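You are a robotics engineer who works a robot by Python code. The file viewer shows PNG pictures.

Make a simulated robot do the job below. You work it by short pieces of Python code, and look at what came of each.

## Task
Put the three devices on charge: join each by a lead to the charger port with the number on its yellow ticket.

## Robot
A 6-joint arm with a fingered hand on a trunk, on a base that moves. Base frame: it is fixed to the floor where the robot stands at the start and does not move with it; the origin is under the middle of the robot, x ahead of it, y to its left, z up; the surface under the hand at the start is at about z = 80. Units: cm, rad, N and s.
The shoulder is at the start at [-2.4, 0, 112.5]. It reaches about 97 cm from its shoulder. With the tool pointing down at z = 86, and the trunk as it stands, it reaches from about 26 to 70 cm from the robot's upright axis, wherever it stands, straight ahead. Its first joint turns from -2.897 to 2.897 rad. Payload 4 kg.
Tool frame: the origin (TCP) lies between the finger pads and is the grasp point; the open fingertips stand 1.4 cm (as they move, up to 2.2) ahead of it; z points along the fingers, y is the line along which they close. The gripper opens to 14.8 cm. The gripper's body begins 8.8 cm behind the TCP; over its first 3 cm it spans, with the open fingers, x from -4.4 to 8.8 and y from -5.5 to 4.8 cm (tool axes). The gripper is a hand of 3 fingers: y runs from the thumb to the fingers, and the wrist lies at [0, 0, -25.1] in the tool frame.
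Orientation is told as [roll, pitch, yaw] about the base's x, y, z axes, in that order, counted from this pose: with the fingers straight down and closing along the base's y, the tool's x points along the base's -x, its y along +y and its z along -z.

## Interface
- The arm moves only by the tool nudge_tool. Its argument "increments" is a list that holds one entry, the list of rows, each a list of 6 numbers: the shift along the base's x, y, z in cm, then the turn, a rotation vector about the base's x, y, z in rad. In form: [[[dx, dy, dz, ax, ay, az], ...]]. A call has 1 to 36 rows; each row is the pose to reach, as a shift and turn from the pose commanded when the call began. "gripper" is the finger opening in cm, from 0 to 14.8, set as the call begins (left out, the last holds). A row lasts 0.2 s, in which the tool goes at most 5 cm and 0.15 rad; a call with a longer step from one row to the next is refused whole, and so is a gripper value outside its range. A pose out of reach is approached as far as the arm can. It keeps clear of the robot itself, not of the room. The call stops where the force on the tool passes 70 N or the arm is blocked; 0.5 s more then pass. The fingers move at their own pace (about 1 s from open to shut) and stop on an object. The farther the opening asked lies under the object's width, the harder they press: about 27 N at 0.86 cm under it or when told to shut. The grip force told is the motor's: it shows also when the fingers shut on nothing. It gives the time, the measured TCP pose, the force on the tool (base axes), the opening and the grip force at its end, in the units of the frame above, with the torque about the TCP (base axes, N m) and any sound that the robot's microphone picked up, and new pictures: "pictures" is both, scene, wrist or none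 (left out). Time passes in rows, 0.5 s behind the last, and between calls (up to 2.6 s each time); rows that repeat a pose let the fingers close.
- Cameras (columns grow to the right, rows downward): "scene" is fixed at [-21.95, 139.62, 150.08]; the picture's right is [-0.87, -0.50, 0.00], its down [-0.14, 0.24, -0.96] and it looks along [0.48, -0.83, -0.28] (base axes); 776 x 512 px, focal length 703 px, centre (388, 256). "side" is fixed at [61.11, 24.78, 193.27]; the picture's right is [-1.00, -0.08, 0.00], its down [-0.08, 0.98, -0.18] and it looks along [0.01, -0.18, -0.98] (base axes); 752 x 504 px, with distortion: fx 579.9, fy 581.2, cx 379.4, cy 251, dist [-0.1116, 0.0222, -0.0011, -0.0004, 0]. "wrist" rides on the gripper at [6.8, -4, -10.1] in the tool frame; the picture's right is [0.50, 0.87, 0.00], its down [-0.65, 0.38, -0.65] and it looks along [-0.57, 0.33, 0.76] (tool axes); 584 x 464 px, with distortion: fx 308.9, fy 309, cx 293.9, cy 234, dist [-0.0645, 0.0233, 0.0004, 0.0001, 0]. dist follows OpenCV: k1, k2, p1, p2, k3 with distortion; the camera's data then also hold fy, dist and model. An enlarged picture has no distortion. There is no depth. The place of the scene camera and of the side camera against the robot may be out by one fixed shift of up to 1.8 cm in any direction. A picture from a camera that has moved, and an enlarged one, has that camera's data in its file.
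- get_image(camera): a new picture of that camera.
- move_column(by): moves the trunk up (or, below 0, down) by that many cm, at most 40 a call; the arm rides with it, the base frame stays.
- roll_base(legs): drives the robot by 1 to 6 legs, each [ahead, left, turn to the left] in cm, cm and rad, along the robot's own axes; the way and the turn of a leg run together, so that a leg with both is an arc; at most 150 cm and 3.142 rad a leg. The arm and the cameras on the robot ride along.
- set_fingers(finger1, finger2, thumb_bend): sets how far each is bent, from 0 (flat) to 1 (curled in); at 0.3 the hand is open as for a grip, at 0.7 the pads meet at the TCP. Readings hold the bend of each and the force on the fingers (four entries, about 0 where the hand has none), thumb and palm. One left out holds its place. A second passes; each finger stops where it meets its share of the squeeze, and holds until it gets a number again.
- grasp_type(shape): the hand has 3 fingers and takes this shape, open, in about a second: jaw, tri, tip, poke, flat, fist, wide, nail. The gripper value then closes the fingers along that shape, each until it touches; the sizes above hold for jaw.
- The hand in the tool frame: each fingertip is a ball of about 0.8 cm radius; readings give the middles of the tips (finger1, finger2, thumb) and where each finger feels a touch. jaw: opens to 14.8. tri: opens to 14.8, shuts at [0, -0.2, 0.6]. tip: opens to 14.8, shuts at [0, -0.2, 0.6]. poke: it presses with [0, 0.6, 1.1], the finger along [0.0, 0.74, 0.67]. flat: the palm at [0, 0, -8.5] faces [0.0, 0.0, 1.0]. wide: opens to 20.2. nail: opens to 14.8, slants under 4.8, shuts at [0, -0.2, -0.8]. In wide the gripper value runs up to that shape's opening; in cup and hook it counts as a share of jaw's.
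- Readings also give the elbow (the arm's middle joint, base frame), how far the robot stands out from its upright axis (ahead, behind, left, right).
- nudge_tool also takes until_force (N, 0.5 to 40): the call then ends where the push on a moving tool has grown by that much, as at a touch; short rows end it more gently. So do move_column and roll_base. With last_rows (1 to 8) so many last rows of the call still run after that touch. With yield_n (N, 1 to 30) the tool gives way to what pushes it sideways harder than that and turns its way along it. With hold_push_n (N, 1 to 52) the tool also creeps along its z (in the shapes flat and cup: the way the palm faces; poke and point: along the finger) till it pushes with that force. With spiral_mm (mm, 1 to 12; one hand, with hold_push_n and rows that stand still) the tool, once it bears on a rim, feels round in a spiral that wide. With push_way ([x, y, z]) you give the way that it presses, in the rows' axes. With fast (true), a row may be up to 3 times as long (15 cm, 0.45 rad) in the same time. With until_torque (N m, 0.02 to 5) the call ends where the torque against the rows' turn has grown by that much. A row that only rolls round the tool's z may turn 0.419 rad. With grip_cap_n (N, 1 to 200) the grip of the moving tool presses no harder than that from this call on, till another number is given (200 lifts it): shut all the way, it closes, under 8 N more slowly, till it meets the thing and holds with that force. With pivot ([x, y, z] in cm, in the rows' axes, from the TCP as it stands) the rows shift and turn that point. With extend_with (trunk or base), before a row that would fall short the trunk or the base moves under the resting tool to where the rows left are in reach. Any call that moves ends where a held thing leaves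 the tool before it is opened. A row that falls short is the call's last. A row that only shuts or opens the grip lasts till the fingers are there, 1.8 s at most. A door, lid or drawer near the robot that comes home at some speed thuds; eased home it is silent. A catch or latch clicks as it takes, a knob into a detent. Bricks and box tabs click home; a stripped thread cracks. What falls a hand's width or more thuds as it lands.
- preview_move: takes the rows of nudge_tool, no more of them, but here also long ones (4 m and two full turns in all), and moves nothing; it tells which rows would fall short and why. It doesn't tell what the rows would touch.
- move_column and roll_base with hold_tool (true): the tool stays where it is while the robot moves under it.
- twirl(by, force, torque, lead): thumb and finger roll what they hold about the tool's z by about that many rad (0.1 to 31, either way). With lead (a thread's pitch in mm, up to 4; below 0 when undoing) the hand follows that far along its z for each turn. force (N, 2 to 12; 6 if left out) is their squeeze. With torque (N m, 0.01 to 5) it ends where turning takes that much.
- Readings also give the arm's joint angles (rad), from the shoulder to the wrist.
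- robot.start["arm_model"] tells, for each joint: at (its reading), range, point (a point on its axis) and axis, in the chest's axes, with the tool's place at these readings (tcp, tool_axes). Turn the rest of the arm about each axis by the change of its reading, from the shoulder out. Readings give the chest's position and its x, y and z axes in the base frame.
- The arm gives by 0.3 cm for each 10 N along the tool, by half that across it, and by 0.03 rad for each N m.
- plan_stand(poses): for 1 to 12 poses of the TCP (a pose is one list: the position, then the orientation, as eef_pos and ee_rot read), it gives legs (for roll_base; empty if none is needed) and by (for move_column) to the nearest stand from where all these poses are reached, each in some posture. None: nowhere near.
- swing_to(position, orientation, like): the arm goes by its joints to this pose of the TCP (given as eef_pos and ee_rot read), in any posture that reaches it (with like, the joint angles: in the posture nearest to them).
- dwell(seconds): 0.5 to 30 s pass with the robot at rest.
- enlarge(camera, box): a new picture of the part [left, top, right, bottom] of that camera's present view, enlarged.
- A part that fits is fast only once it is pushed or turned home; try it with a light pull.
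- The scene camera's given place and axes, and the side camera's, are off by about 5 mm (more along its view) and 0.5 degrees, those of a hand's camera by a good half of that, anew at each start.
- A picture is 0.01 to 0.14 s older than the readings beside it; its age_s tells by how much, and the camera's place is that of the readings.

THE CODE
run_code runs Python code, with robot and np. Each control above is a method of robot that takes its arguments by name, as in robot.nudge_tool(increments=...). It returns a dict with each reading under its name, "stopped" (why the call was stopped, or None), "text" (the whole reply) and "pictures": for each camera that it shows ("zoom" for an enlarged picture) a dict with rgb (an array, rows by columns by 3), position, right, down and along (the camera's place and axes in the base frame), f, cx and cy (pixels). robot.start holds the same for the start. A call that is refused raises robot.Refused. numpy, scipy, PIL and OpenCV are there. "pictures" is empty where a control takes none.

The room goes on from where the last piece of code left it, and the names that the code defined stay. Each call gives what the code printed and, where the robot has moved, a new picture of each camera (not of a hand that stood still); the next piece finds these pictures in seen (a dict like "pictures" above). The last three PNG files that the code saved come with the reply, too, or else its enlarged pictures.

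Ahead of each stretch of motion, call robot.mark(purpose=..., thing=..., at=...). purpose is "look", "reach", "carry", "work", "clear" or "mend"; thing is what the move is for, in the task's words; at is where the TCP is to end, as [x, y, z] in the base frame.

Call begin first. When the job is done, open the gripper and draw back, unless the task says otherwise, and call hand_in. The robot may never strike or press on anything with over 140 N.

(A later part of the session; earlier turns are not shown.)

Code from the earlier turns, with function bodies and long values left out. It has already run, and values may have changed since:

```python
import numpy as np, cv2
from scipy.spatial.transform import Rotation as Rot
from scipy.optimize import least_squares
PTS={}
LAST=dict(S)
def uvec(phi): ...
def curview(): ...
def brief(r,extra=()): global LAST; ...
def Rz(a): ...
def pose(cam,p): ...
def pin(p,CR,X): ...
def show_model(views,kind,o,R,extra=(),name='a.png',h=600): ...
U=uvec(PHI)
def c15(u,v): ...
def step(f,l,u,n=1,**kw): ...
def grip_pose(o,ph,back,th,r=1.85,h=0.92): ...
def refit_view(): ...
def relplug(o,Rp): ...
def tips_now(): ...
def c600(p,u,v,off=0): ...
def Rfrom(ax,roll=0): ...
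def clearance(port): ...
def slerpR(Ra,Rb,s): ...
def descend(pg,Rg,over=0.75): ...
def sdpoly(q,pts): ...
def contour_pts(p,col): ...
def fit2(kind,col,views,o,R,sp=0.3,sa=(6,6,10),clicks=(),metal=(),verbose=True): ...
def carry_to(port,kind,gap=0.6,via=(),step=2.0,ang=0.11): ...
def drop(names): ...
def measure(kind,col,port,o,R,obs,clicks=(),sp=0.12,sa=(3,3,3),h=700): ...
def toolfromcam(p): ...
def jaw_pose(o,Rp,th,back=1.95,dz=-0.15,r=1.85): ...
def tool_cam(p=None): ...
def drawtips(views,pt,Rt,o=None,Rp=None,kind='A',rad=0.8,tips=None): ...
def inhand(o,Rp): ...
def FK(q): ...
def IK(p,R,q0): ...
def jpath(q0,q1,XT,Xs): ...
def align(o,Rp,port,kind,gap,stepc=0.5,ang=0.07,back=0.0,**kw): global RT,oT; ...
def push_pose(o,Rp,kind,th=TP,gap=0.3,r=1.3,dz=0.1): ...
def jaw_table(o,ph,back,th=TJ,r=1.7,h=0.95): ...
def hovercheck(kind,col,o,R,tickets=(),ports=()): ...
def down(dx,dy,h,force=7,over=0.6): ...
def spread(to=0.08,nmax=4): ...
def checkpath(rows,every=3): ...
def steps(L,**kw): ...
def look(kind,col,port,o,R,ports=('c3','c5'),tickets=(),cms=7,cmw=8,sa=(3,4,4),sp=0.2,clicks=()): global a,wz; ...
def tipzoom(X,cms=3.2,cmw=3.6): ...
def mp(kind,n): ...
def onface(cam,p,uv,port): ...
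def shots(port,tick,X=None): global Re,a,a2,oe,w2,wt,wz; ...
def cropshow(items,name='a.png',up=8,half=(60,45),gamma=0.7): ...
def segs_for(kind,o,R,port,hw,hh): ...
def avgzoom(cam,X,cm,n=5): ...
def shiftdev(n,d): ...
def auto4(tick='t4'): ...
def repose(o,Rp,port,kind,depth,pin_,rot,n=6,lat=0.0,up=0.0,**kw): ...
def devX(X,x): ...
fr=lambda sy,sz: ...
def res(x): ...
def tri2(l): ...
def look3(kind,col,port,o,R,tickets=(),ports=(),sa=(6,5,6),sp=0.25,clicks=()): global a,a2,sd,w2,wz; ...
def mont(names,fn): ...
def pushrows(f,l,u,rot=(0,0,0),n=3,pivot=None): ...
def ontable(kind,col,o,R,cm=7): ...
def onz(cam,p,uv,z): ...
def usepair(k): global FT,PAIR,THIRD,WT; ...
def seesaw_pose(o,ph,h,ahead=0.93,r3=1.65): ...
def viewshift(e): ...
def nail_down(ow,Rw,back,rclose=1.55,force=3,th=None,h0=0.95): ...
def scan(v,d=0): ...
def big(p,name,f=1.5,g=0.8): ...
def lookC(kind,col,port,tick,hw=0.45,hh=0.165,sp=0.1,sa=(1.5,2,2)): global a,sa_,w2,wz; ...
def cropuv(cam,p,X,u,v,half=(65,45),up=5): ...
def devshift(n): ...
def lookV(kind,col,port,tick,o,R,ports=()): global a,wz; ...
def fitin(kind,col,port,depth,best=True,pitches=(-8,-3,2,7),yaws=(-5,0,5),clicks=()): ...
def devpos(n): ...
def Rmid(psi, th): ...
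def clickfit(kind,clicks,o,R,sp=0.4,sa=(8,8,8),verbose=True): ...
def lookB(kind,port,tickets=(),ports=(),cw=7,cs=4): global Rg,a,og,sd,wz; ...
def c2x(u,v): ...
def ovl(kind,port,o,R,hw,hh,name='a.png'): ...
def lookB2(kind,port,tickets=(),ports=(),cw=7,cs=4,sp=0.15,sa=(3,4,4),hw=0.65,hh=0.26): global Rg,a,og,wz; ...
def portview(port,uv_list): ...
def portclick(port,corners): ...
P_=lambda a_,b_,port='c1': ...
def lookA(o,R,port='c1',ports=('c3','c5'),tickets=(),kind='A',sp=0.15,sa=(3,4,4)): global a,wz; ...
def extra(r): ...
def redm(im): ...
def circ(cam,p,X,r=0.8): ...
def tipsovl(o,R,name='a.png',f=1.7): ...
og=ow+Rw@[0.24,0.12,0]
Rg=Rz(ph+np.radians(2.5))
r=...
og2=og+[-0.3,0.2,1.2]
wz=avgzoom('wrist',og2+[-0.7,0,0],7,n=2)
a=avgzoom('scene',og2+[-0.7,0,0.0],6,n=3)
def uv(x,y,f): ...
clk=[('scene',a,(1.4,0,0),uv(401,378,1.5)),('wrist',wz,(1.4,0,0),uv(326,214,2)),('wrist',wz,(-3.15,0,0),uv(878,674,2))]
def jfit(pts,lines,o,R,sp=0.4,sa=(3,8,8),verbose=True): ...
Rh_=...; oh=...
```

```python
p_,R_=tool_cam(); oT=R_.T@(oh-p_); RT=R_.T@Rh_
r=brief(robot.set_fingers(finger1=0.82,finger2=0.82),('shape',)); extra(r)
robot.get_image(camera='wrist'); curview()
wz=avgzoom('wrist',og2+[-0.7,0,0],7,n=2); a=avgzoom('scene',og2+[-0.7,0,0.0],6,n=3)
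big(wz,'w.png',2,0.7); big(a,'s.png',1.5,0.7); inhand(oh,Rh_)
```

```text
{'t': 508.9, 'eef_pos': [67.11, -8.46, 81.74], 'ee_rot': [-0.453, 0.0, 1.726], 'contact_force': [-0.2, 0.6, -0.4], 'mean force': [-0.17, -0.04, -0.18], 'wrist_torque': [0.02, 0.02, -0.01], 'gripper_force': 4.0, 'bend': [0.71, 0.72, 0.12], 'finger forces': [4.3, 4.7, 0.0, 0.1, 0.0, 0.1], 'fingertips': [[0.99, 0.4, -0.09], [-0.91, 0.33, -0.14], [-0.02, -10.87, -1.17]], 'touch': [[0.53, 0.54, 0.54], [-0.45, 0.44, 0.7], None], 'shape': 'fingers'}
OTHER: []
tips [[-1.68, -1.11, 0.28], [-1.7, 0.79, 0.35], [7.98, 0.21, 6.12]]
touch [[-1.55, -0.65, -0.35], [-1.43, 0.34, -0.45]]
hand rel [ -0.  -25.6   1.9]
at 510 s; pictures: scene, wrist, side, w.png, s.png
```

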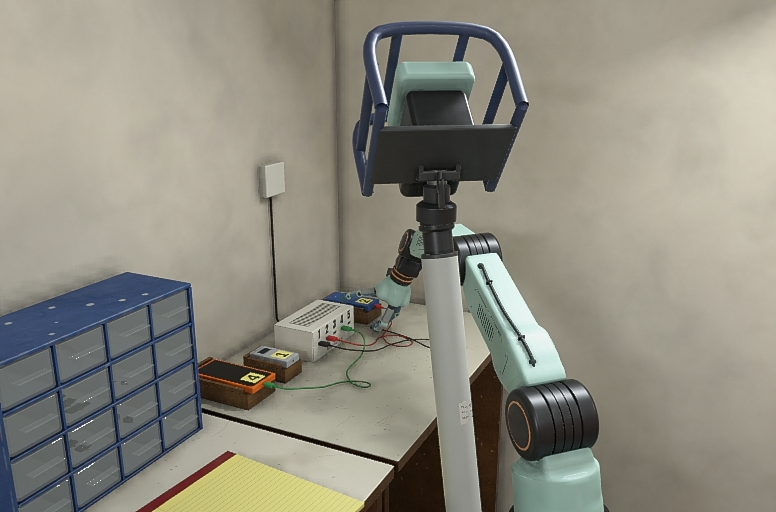

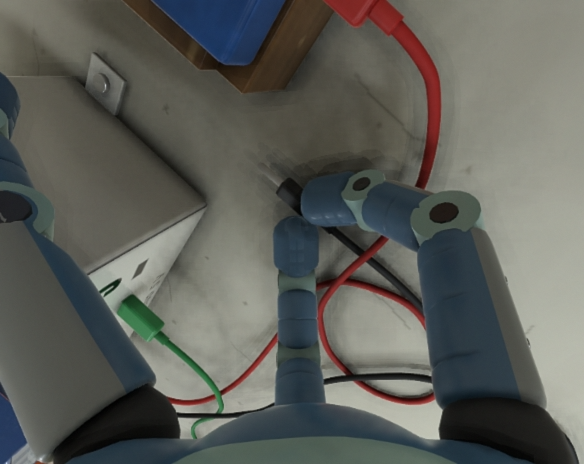

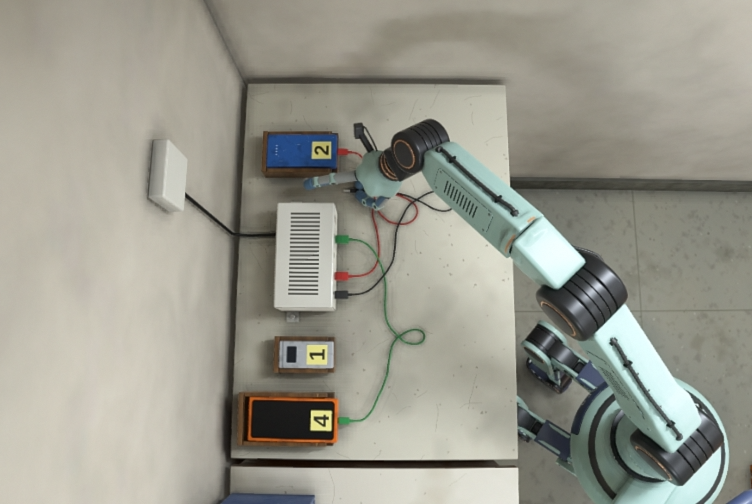

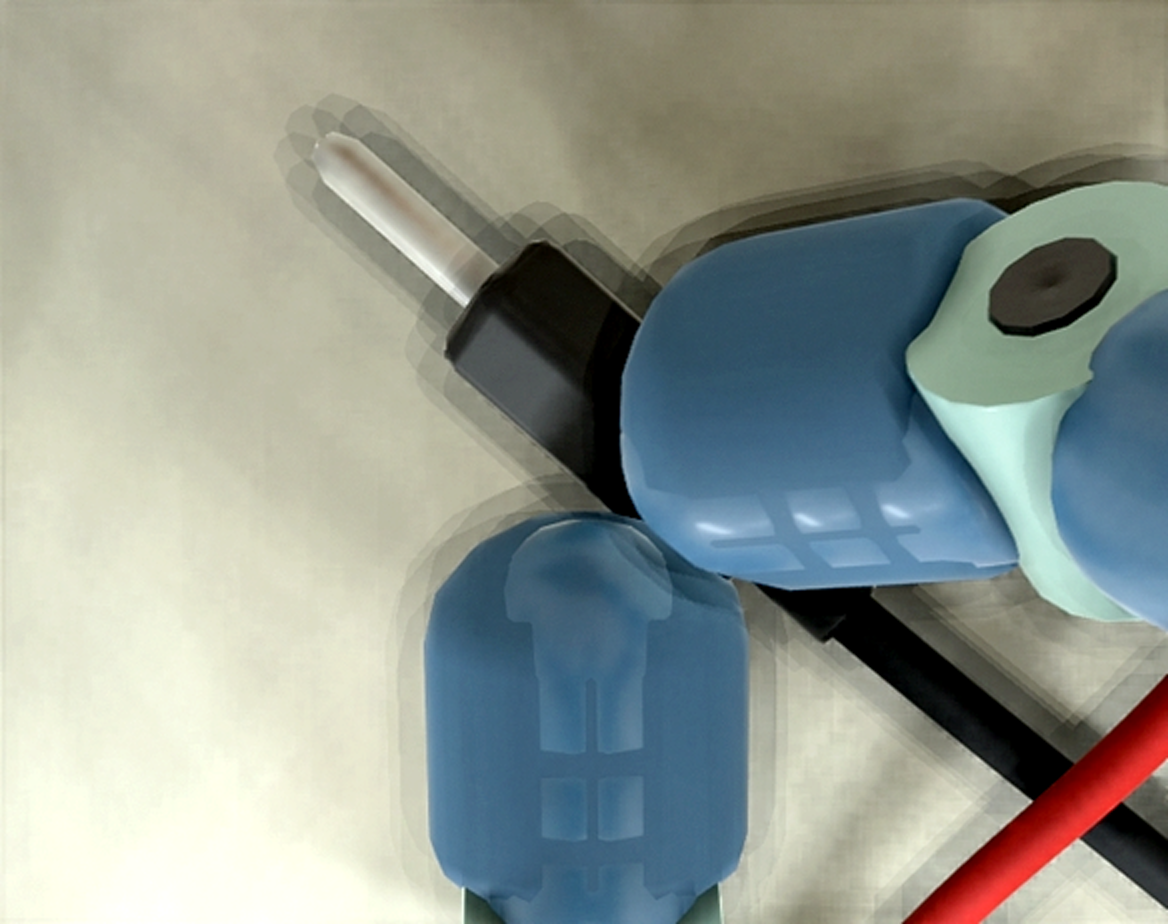

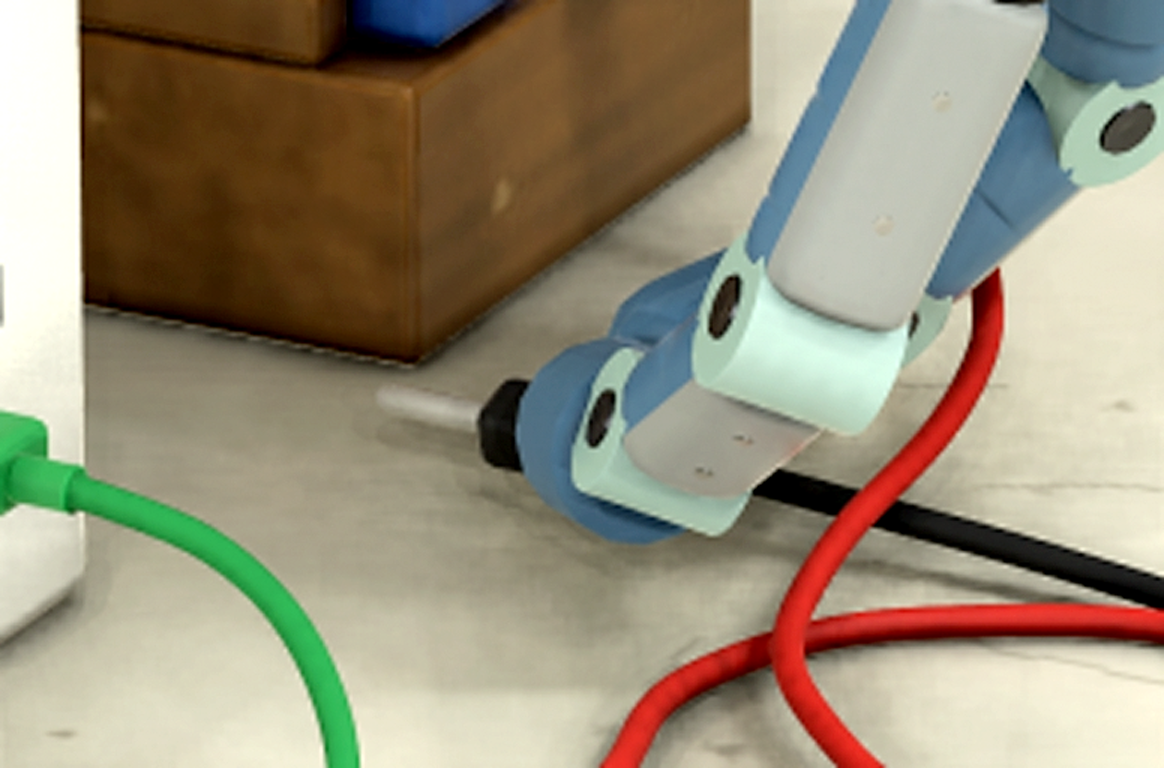

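```python
wz=avgzoom('wrist',og2+[-0.7,0,0],7,n=2); a=avgzoom('scene',og2+[-0.7,0,0.0],6,n=4)
clk=[('scene',a,(1.4,0,0),uv(378,396,1.5)),('wrist',wz,(1.4,0,0),uv(322,143,2))]
oh,Rh_=jfit(clk,[('scene',a,uv(400,401,1.5)),('scene',a,uv(474,416,1.5)),('wrist',wz,uv(479,284,2)),('scene',a,uv(765,483,1.5)),('wrist',wz,uv(853,617,2))],og2,Rg)
inhand(oh,Rh_); show_model([('scene',a),('wrist',wz)],'J',oh,Rh_,h=640)
w3=avgzoom('wrist',oh+Rh_@[-0.6,0,0],3.5,n=3); big(w3,'w.png',2,0.55)
s3_=avgzoom('scene',oh+Rh_@[-0.6,0,0],3,n=5); big(s3_,'s.png',1.5,0.55)
```

```text
jfit o [68.715 -8.259 80.925] rpy [ 0.1 -2.   4.3] res [-0.02 -0.01  0.01  0.01  0.01 -0.01  0.01  0.   -0.  ]
tips [[-1.92, -1.12, 0.71], [-2.03, 0.77, 0.78], [7.82, 0.68, 6.28]]
touch [[-1.83, -0.65, 0.07], [-1.75, 0.34, -0.03]]
hand rel [  0.  -24.    4.6]
at 510 s; pictures: a.png, w.png, s.png
```

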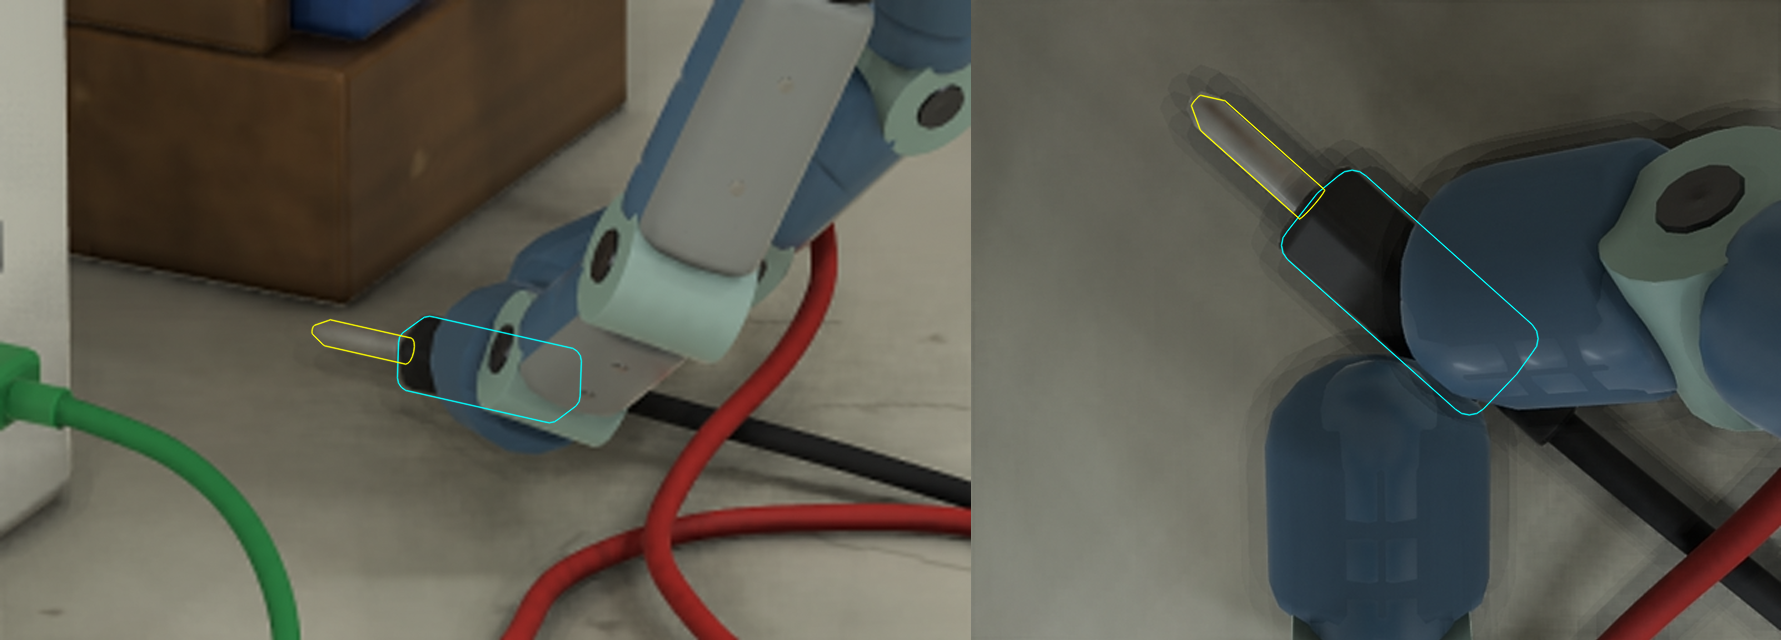

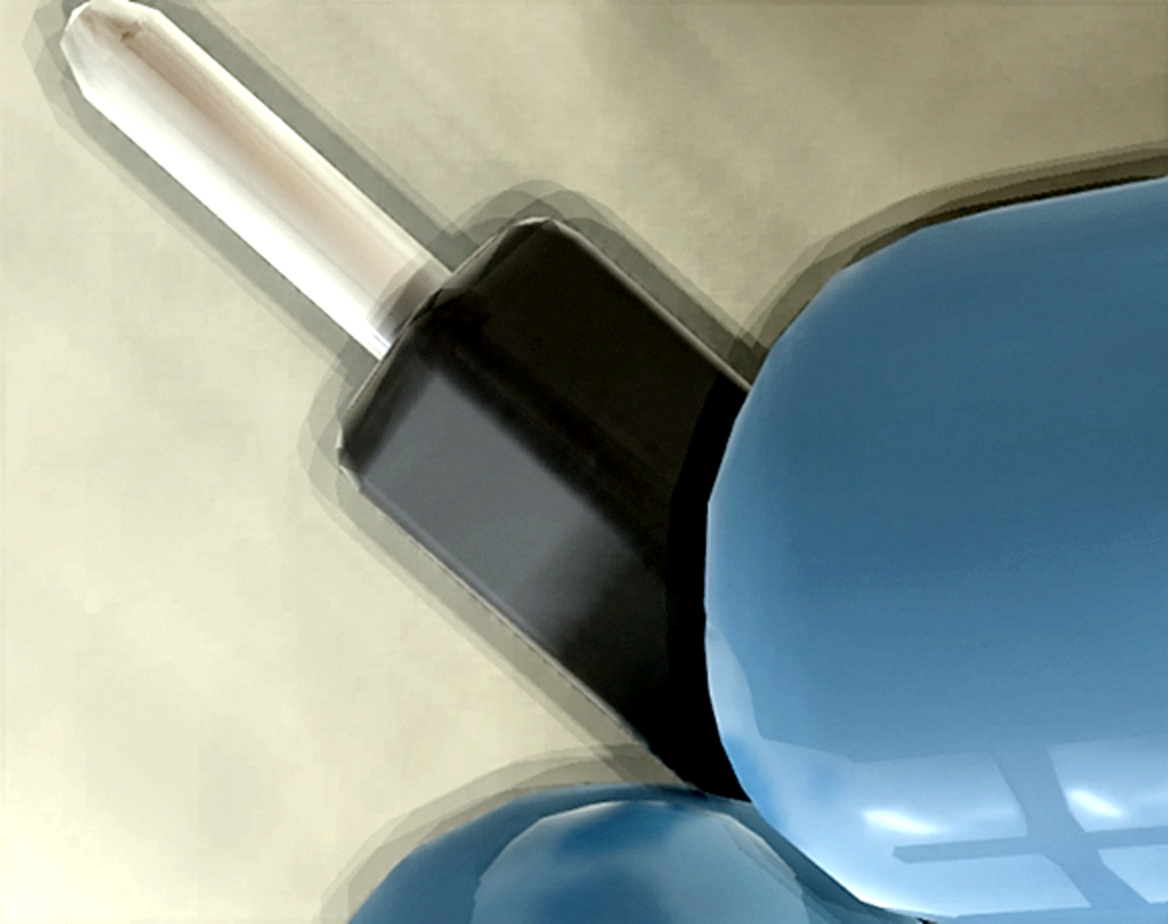

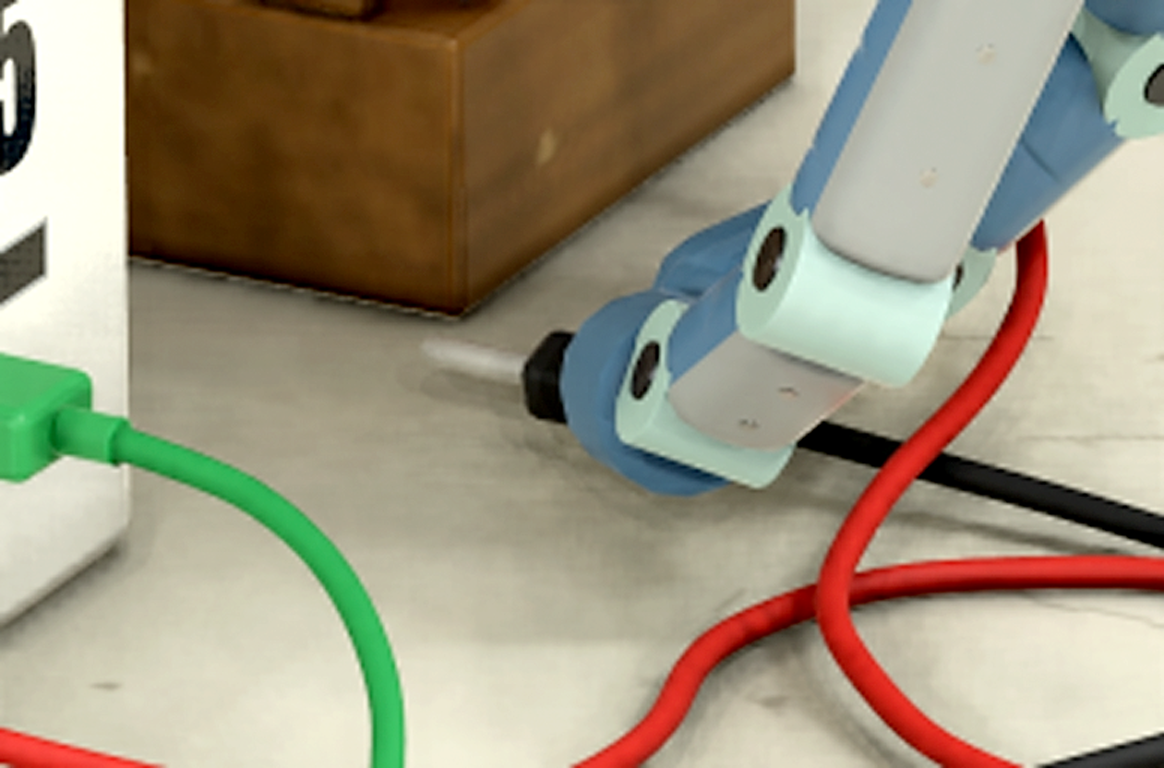

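```python
r=brief(robot.dwell(seconds=0.5)); extra(r); inhand(oh,Rh_)
```

```text
{'t': 510.1, 'eef_pos': [67.11, -8.46, 81.74], 'ee_rot': [-0.453, 0.0, 1.726], 'contact_force': [-0.7, -0.8, 1.3], 'mean force': [0.3, 0.16, 0.03], 'wrist_torque': [-0.05, -0.03, 0.01], 'gripper_force': 4.4, 'bend': [0.71, 0.72, 0.12], 'finger forces': [4.1, 4.8, 0.1, 0.0, 0.0, 0.0], 'fingertips': [[0.91, 0.27, -0.07], [-0.91, 0.33, -0.14], [-0.02, -10.87, -1.17]], 'touch': [[0.39, 0.51, 0.52], [-0.42, 0.52, 0.77], None]}
OTHER: []
tips [[-1.8, -1.03, 0.74], [-2.03, 0.77, 0.78], [7.82, 0.68, 6.28]]
touch [[-1.82, -0.51, 0.11], [-1.79, 0.3, -0.13]]
hand rel [  0.  -24.    4.6]
at 510 s; pictures: scene, wrist, side
```

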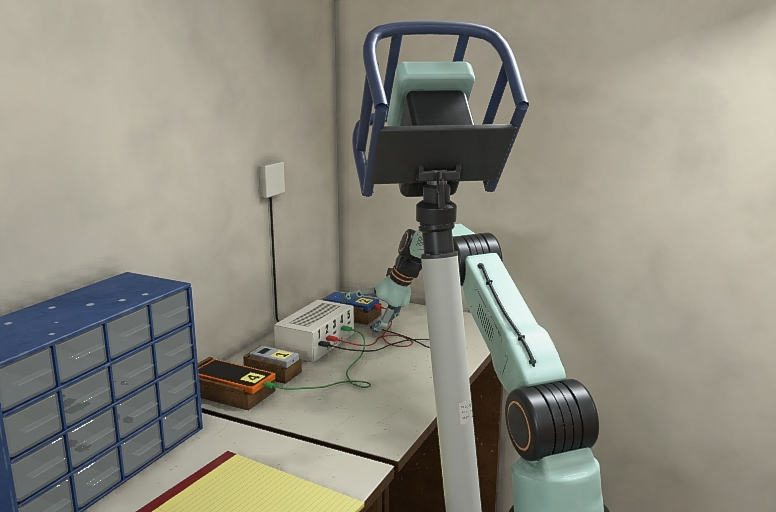

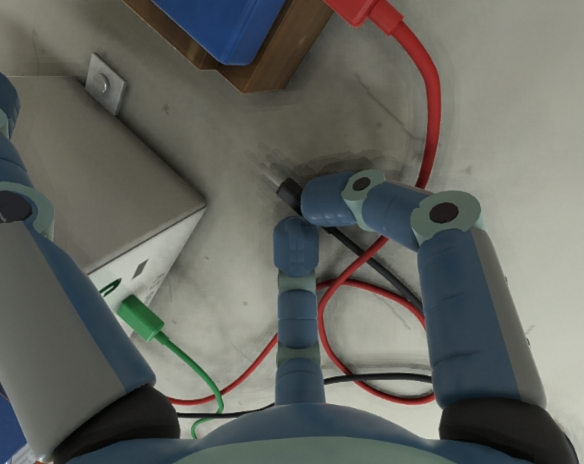

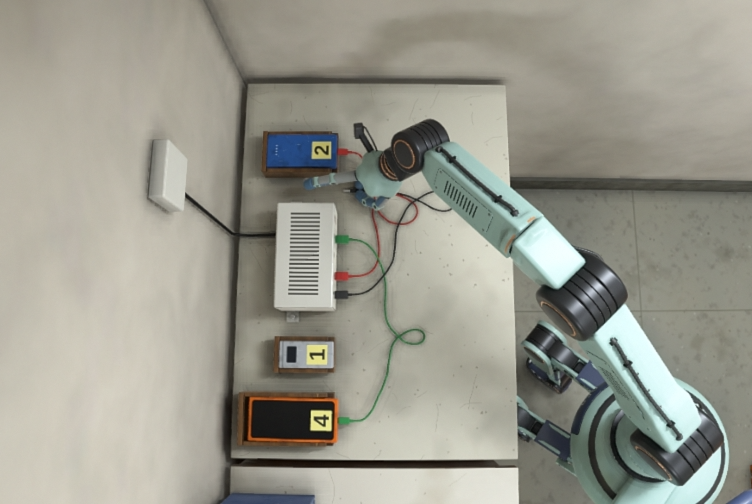

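```python
robot.mark(purpose="mend",thing="black lead's round plug",at=[float(v) for v in np.array(LAST['eef_pos'])-[0,0,0.4]])
r=steps([(0,0,-0.2),(0,0,-0.36)],grip_cap_n=200)
r=brief(robot.set_fingers(finger1=0.666,finger2=0.666),('shape',)); extra(r)
robot.get_image(camera='wrist'); curview()
og=oh*[1,1,0]+[0.1,0,80.39]; Rg=Rz(np.radians(6))
wz=avgzoom('wrist',og+[-0.7,0,0],7,n=2); a=avgzoom('scene',og+[-0.7,0,0.5],6,n=3)
big(wz,'w.png',2,0.7); big(a,'s.png',1.5,0.7); inhand(og,Rg)
```

```text
{'t': 510.7, 'eef_pos': [67.04, -8.31, 81.48], 'ee_rot': [-0.454, 0.0, 1.725], 'contact_force': [0.3, -0.9, 2.1], 'wrist_torque': [-0.02, 0.02, -0.03], 'gripper_force': 4.5, 'bend': [0.71, 0.72, 0.12], 'finger forces': [4.7, 5.3, 0.0, 0.0, 0.0, 0.0], 'fingertips': [[0.9, 0.18, -0.06], [-0.84, 0.27, -0.03], [-0.02, -10.87, -1.17]], 'touch': [[0.4, 0.33, 0.48], [-0.53, 0.38, 0.81], None]}
{'t': 512.0, 'eef_pos': [67.08, -8.31, 81.7], 'ee_rot': [-0.454, 0.0, 1.725], 'contact_force': [-0.9, -1.8, 5.3], 'mean force': [-0.48, -0.2, 1.51], 'wrist_torque': [0.04, 0.06, -0.02], 'gripper_force': 4.3, 'bend': [0.7, 0.68, 0.12], 'finger forces': [3.5, 5.9, 0.1, 0.0, 0.0, 0.0], 'fingertips': [[0.9, 0.51, 0.47], [-1.22, 0.58, 0.35], [-0.02, -10.87, -1.17]], 'touch': [[0.33, 0.65, 0.73], [-0.84, 0.8, 0.98], None], 'shape': 'fingers'}
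OTHER: []
tips [[-2.07, -0.77, 0.67], [-2.29, 1.34, 0.75], [7.38, 0.62, 7.14]]
touch [[-2.11, -0.2, 0.38], [-2.19, 0.97, 0.09]]
hand rel [ -0.  -26.    2.8]
at 512 s; pictures: scene, wrist, side, w.png, s.png
```

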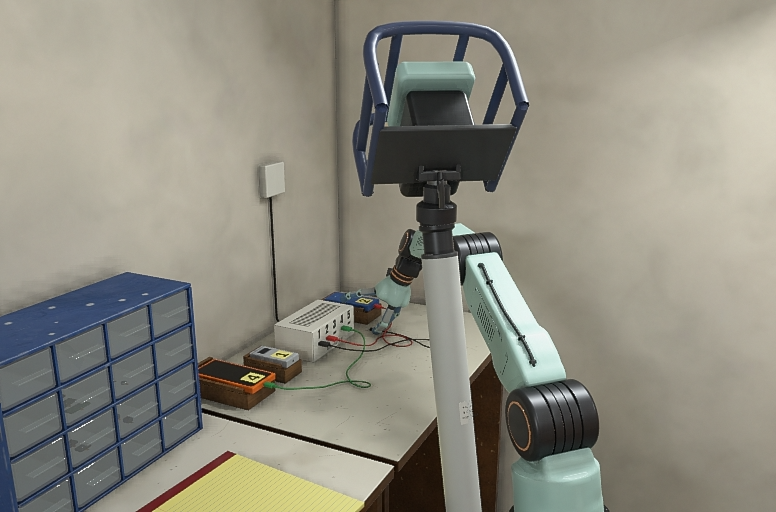

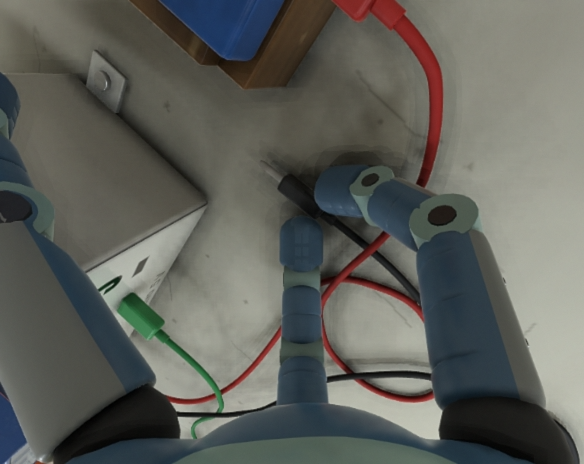

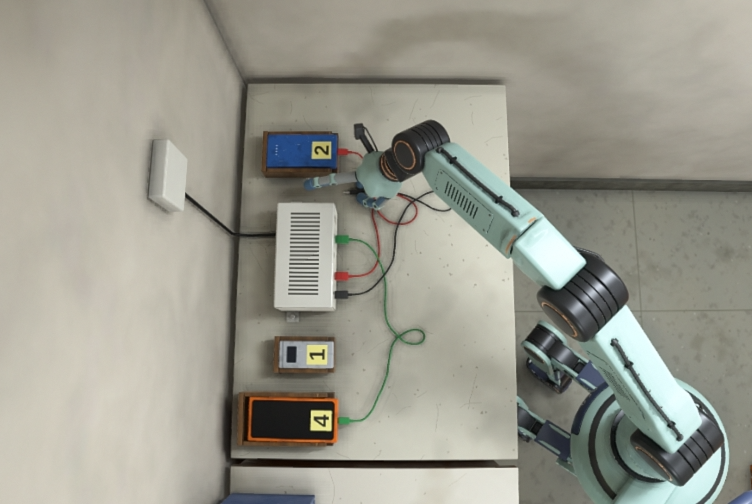

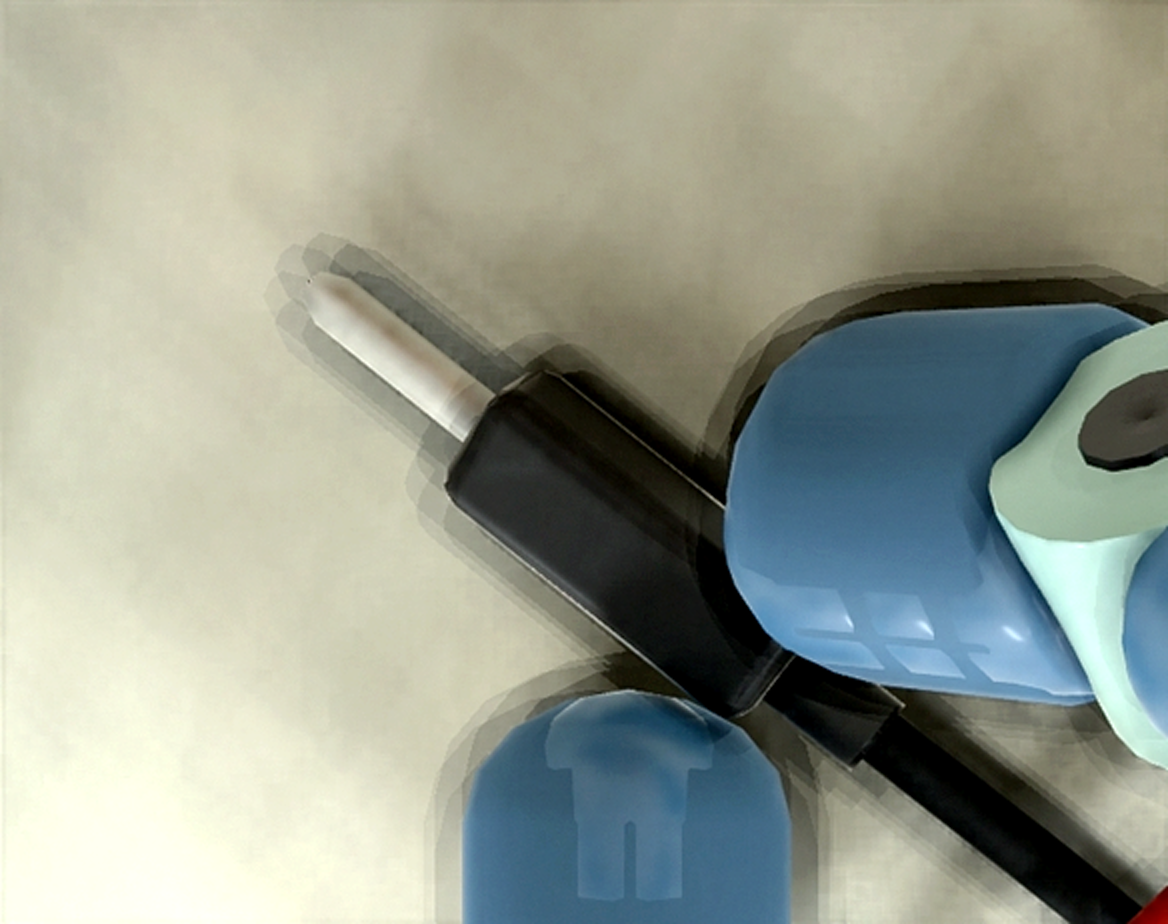

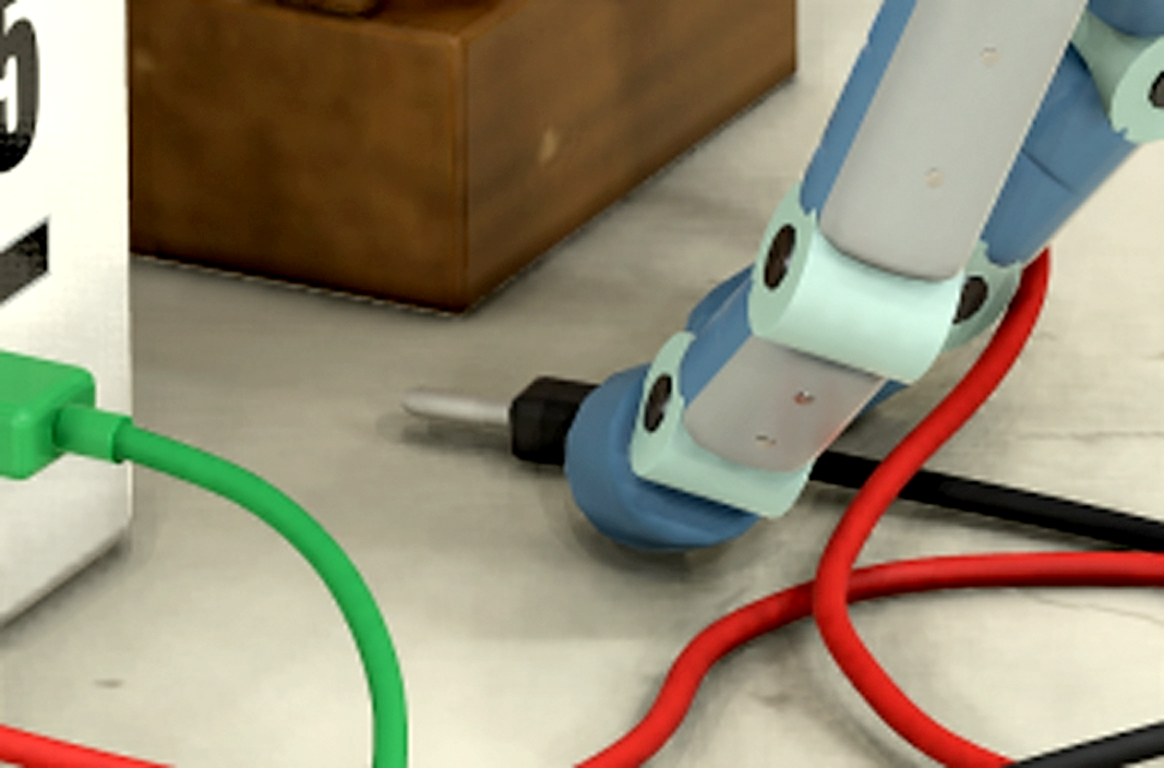

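```python
r=brief(robot.dwell(seconds=0.5)); extra(r)
robot.get_image(camera='wrist'); curview()
wz=avgzoom('wrist',og+[-0.7,0,0],7,n=2); a=avgzoom('scene',og+[-0.7,0,0.5],6,n=3)
clk=[('scene',a,(1.4,0,0),uv(403,402,1.5)),('wrist',wz,(1.4,0,0),uv(314,285,2))]
oh,Rh_=jfit(clk,[('scene',a,uv(425,404,1.5)),('scene',a,uv(505,413,1.5)),('wrist',wz,uv(478,419,2)),('wrist',wz,uv(880,737,2))],og,Rg,sa=(1,1,8))
inhand(oh,Rh_); show_model([('scene',a),('wrist',wz)],'J',oh,Rh_,h=640)
Xw=onz('wrist',wz,uv(314,285,2),80.39); Xr=onz('wrist',wz,uv(880,737,2),80.39); print(Xw,Xr,np.linalg.norm(Xw-Xr),np.degrees(np.arctan2(*(Xw-Xr)[[1,0]])))
```

```text
{'t': 512.9, 'eef_pos': [67.1, -8.4, 81.84], 'ee_rot': [-0.457, 0.003, 1.725], 'contact_force': [0.4, -1.5, 7.0], 'mean force': [0.76, -1.06, 6.72], 'wrist_torque': [0.04, 0.05, 0.0], 'gripper_force': 3.5, 'bend': [0.65, 0.64, 0.12], 'finger forces': [1.1, 6.2, 0.0, 0.1, 0.0, 0.0], 'fingertips': [[1.7, 0.81, 0.48], [-1.74, 0.98, 0.41], [-0.02, -10.87, -1.17]], 'touch': [[1.19, 1.11, 1.34], [-1.37, 1.23, 1.31], None]}
OTHER: []
jfit o [68.723 -8.008 80.467] rpy [0.  1.3 9.8] res [ 0.02 -0.01 -0.02 -0.    0.   -0.01  0.    0.  ]
tips [[-2.42, -1.76, 0.31], [-2.54, 1.68, 0.28], [7.21, -0.19, 7.15]]
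touch [[-2.28, -1.25, -0.6], [-2.35, 1.31, -0.63]]
hand rel [ -0.2 -27.5  -0.9]
[70.089 -7.766 80.39 ] [65.686 -8.454 80.39 ] 4.457079853883017 8.876241179796502
at 513 s; pictures: scene, wrist, side, a.png
```

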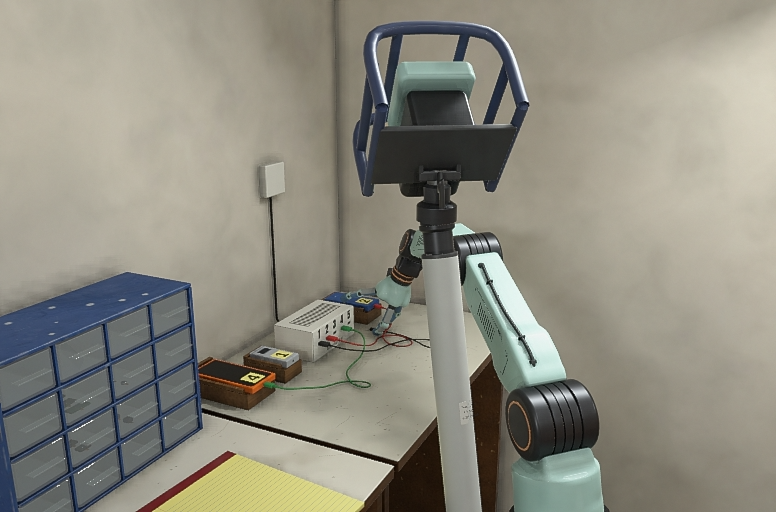

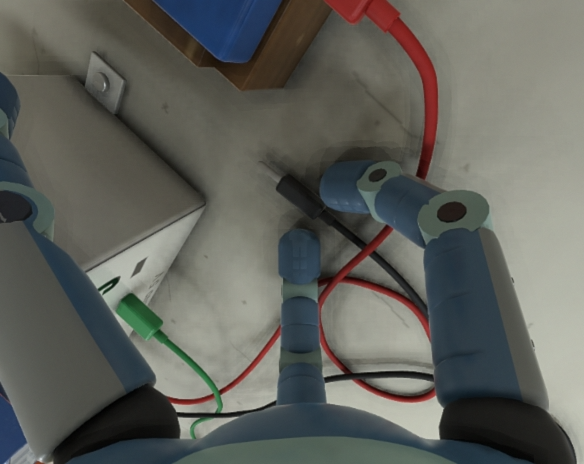

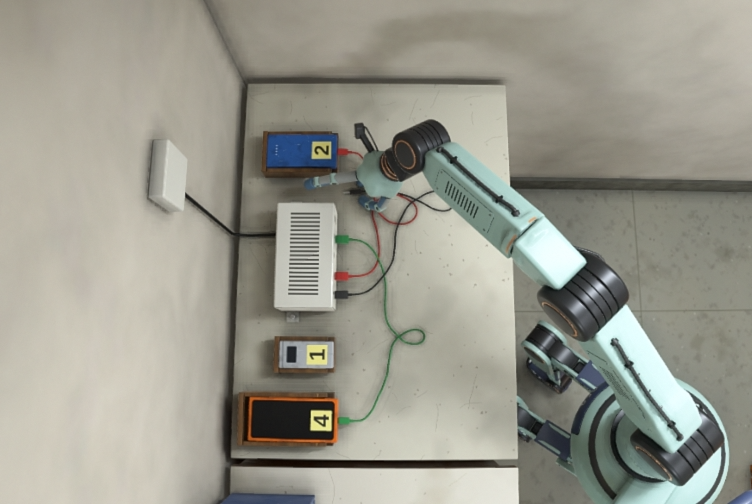

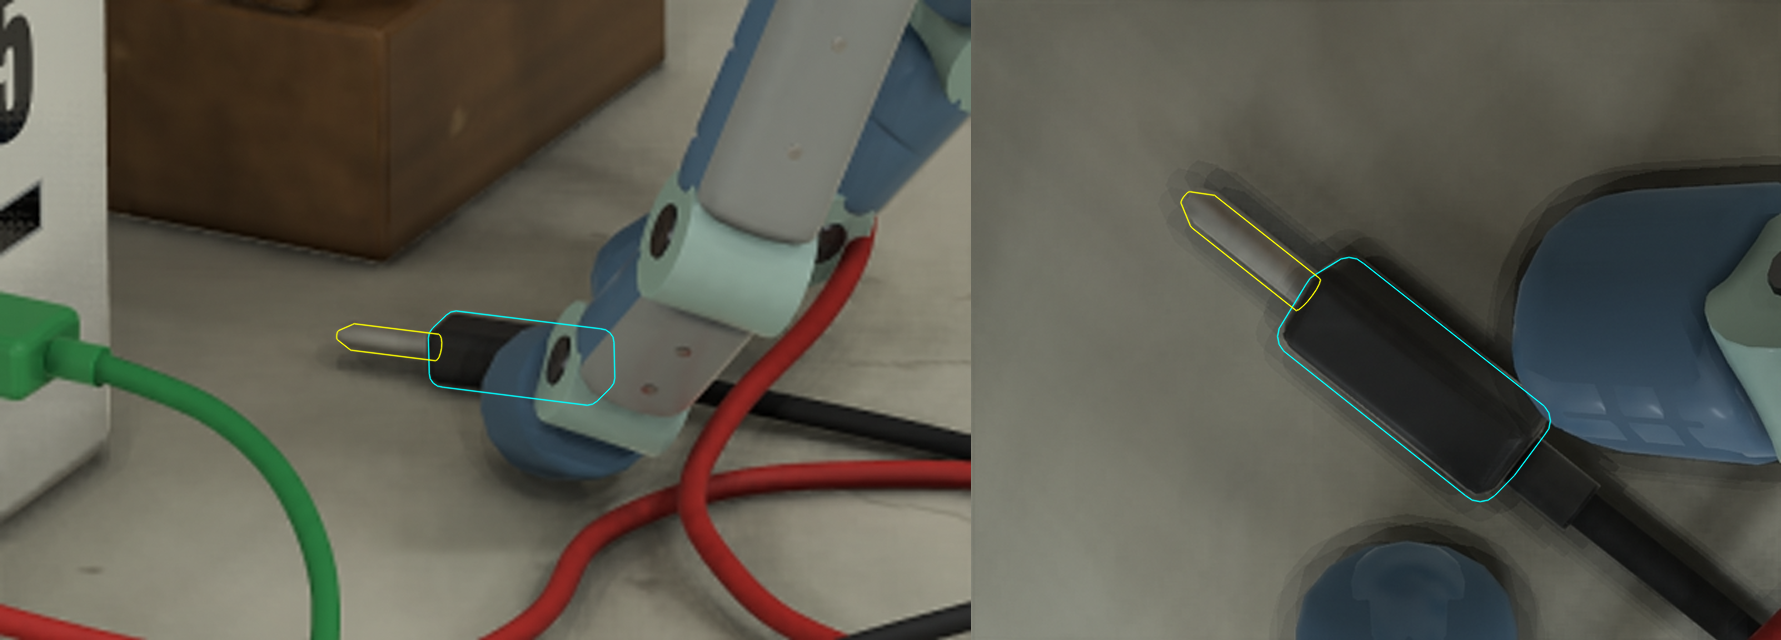

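```python
robot.mark(purpose="reach",thing="black lead's round plug",at=[float(v) for v in np.array(LAST['eef_pos'])+0.45*uvec(np.radians(9))])
d=Rz(np.radians(9.2))
rows=[[float(v) for v in d@np.array(x)]+[0,0,0] for x in ((0.1,0.02,0.15),(0.35,0.05,0.17),(0.5,0.06,0.05),(0.5,0.06,-0.05))]
r=brief(robot.nudge_tool(increments=[rows])); inhand(oh,Rh_)
r=brief(robot.set_fingers(finger1=0.70,finger2=0.70),('shape',)); extra(r)
robot.get_image(camera='wrist'); curview()
wz=avgzoom('wrist',og+[-0.7,0,0],7,n=2); a=avgzoom('scene',og+[-0.7,0,0.5],6,n=3)
big(wz,'w.png',2,0.7); big(a,'s.png',1.5,0.7); inhand(oh,Rh_)
```

```text
{'t': 513.6, 'eef_pos': [67.09, -8.39, 81.82], 'ee_rot': [-0.456, -0.001, 1.726], 'contact_force': [-0.4, 0.5, 1.8], 'wrist_torque': [-0.02, 0.0, 0.0], 'gripper_force': 1.1, 'bend': [0.66, 0.69, 0.12], 'finger forces': [1.3, 0.6, 0.0, 0.0, 0.0, 0.2], 'fingertips': [[1.41, 0.67, 0.5], [-0.91, 0.56, 0.58], [-0.02, -10.87, -1.17]], 'touch': [[0.87, 0.93, 1.1], [-0.15, 0.7, 0.78], None], 'stopped': 'stopped in row 2: the held thing left the tool; the commanded pose is now the measured one'}
  >> stopped in row 2: the held thing left the tool; the commanded pose is now the measured one
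tips [[-2.29, -1.42, 0.37], [-2.12, 0.89, 0.36], [7.2, -0.16, 7.17]]
touch [[-2.24, -0.88, -0.28], [-2.17, 0.14, 0.11]]
hand rel [  0.1 -27.4  -1. ]
{'t': 515.0, 'eef_pos': [67.04, -8.29, 81.95], 'ee_rot': [-0.455, 0.0, 1.726], 'contact_force': [0.1, 2.9, 4.8], 'mean force': [-1.3, 0.05, 3.01], 'wrist_torque': [0.0, 0.01, -0.01], 'gripper_force': 8.9, 'bend': [0.67, 0.69, 0.12], 'finger forces': [8.1, 8.6, 0.0, 0.0, 0.0, 0.2], 'fingertips': [[1.04, 0.41, 0.81], [-0.76, 0.38, 0.61], [-0.02, -10.87, -1.17]], 'touch': [[0.57, 0.47, 1.0], [-0.32, 0.51, 0.99], None], 'shape': 'fingers'}
OTHER: []
tips [[-1.92, -1.1, 0.56], [-1.96, 0.7, 0.75], [7.21, -0.19, 7.5]]
touch [[-1.88, -0.63, 0.37], [-1.9, 0.26, 0.36]]
hand rel [  0.  -27.4  -0.9]
at 515 s; pictures: scene, wrist, side, w.png, s.png
```

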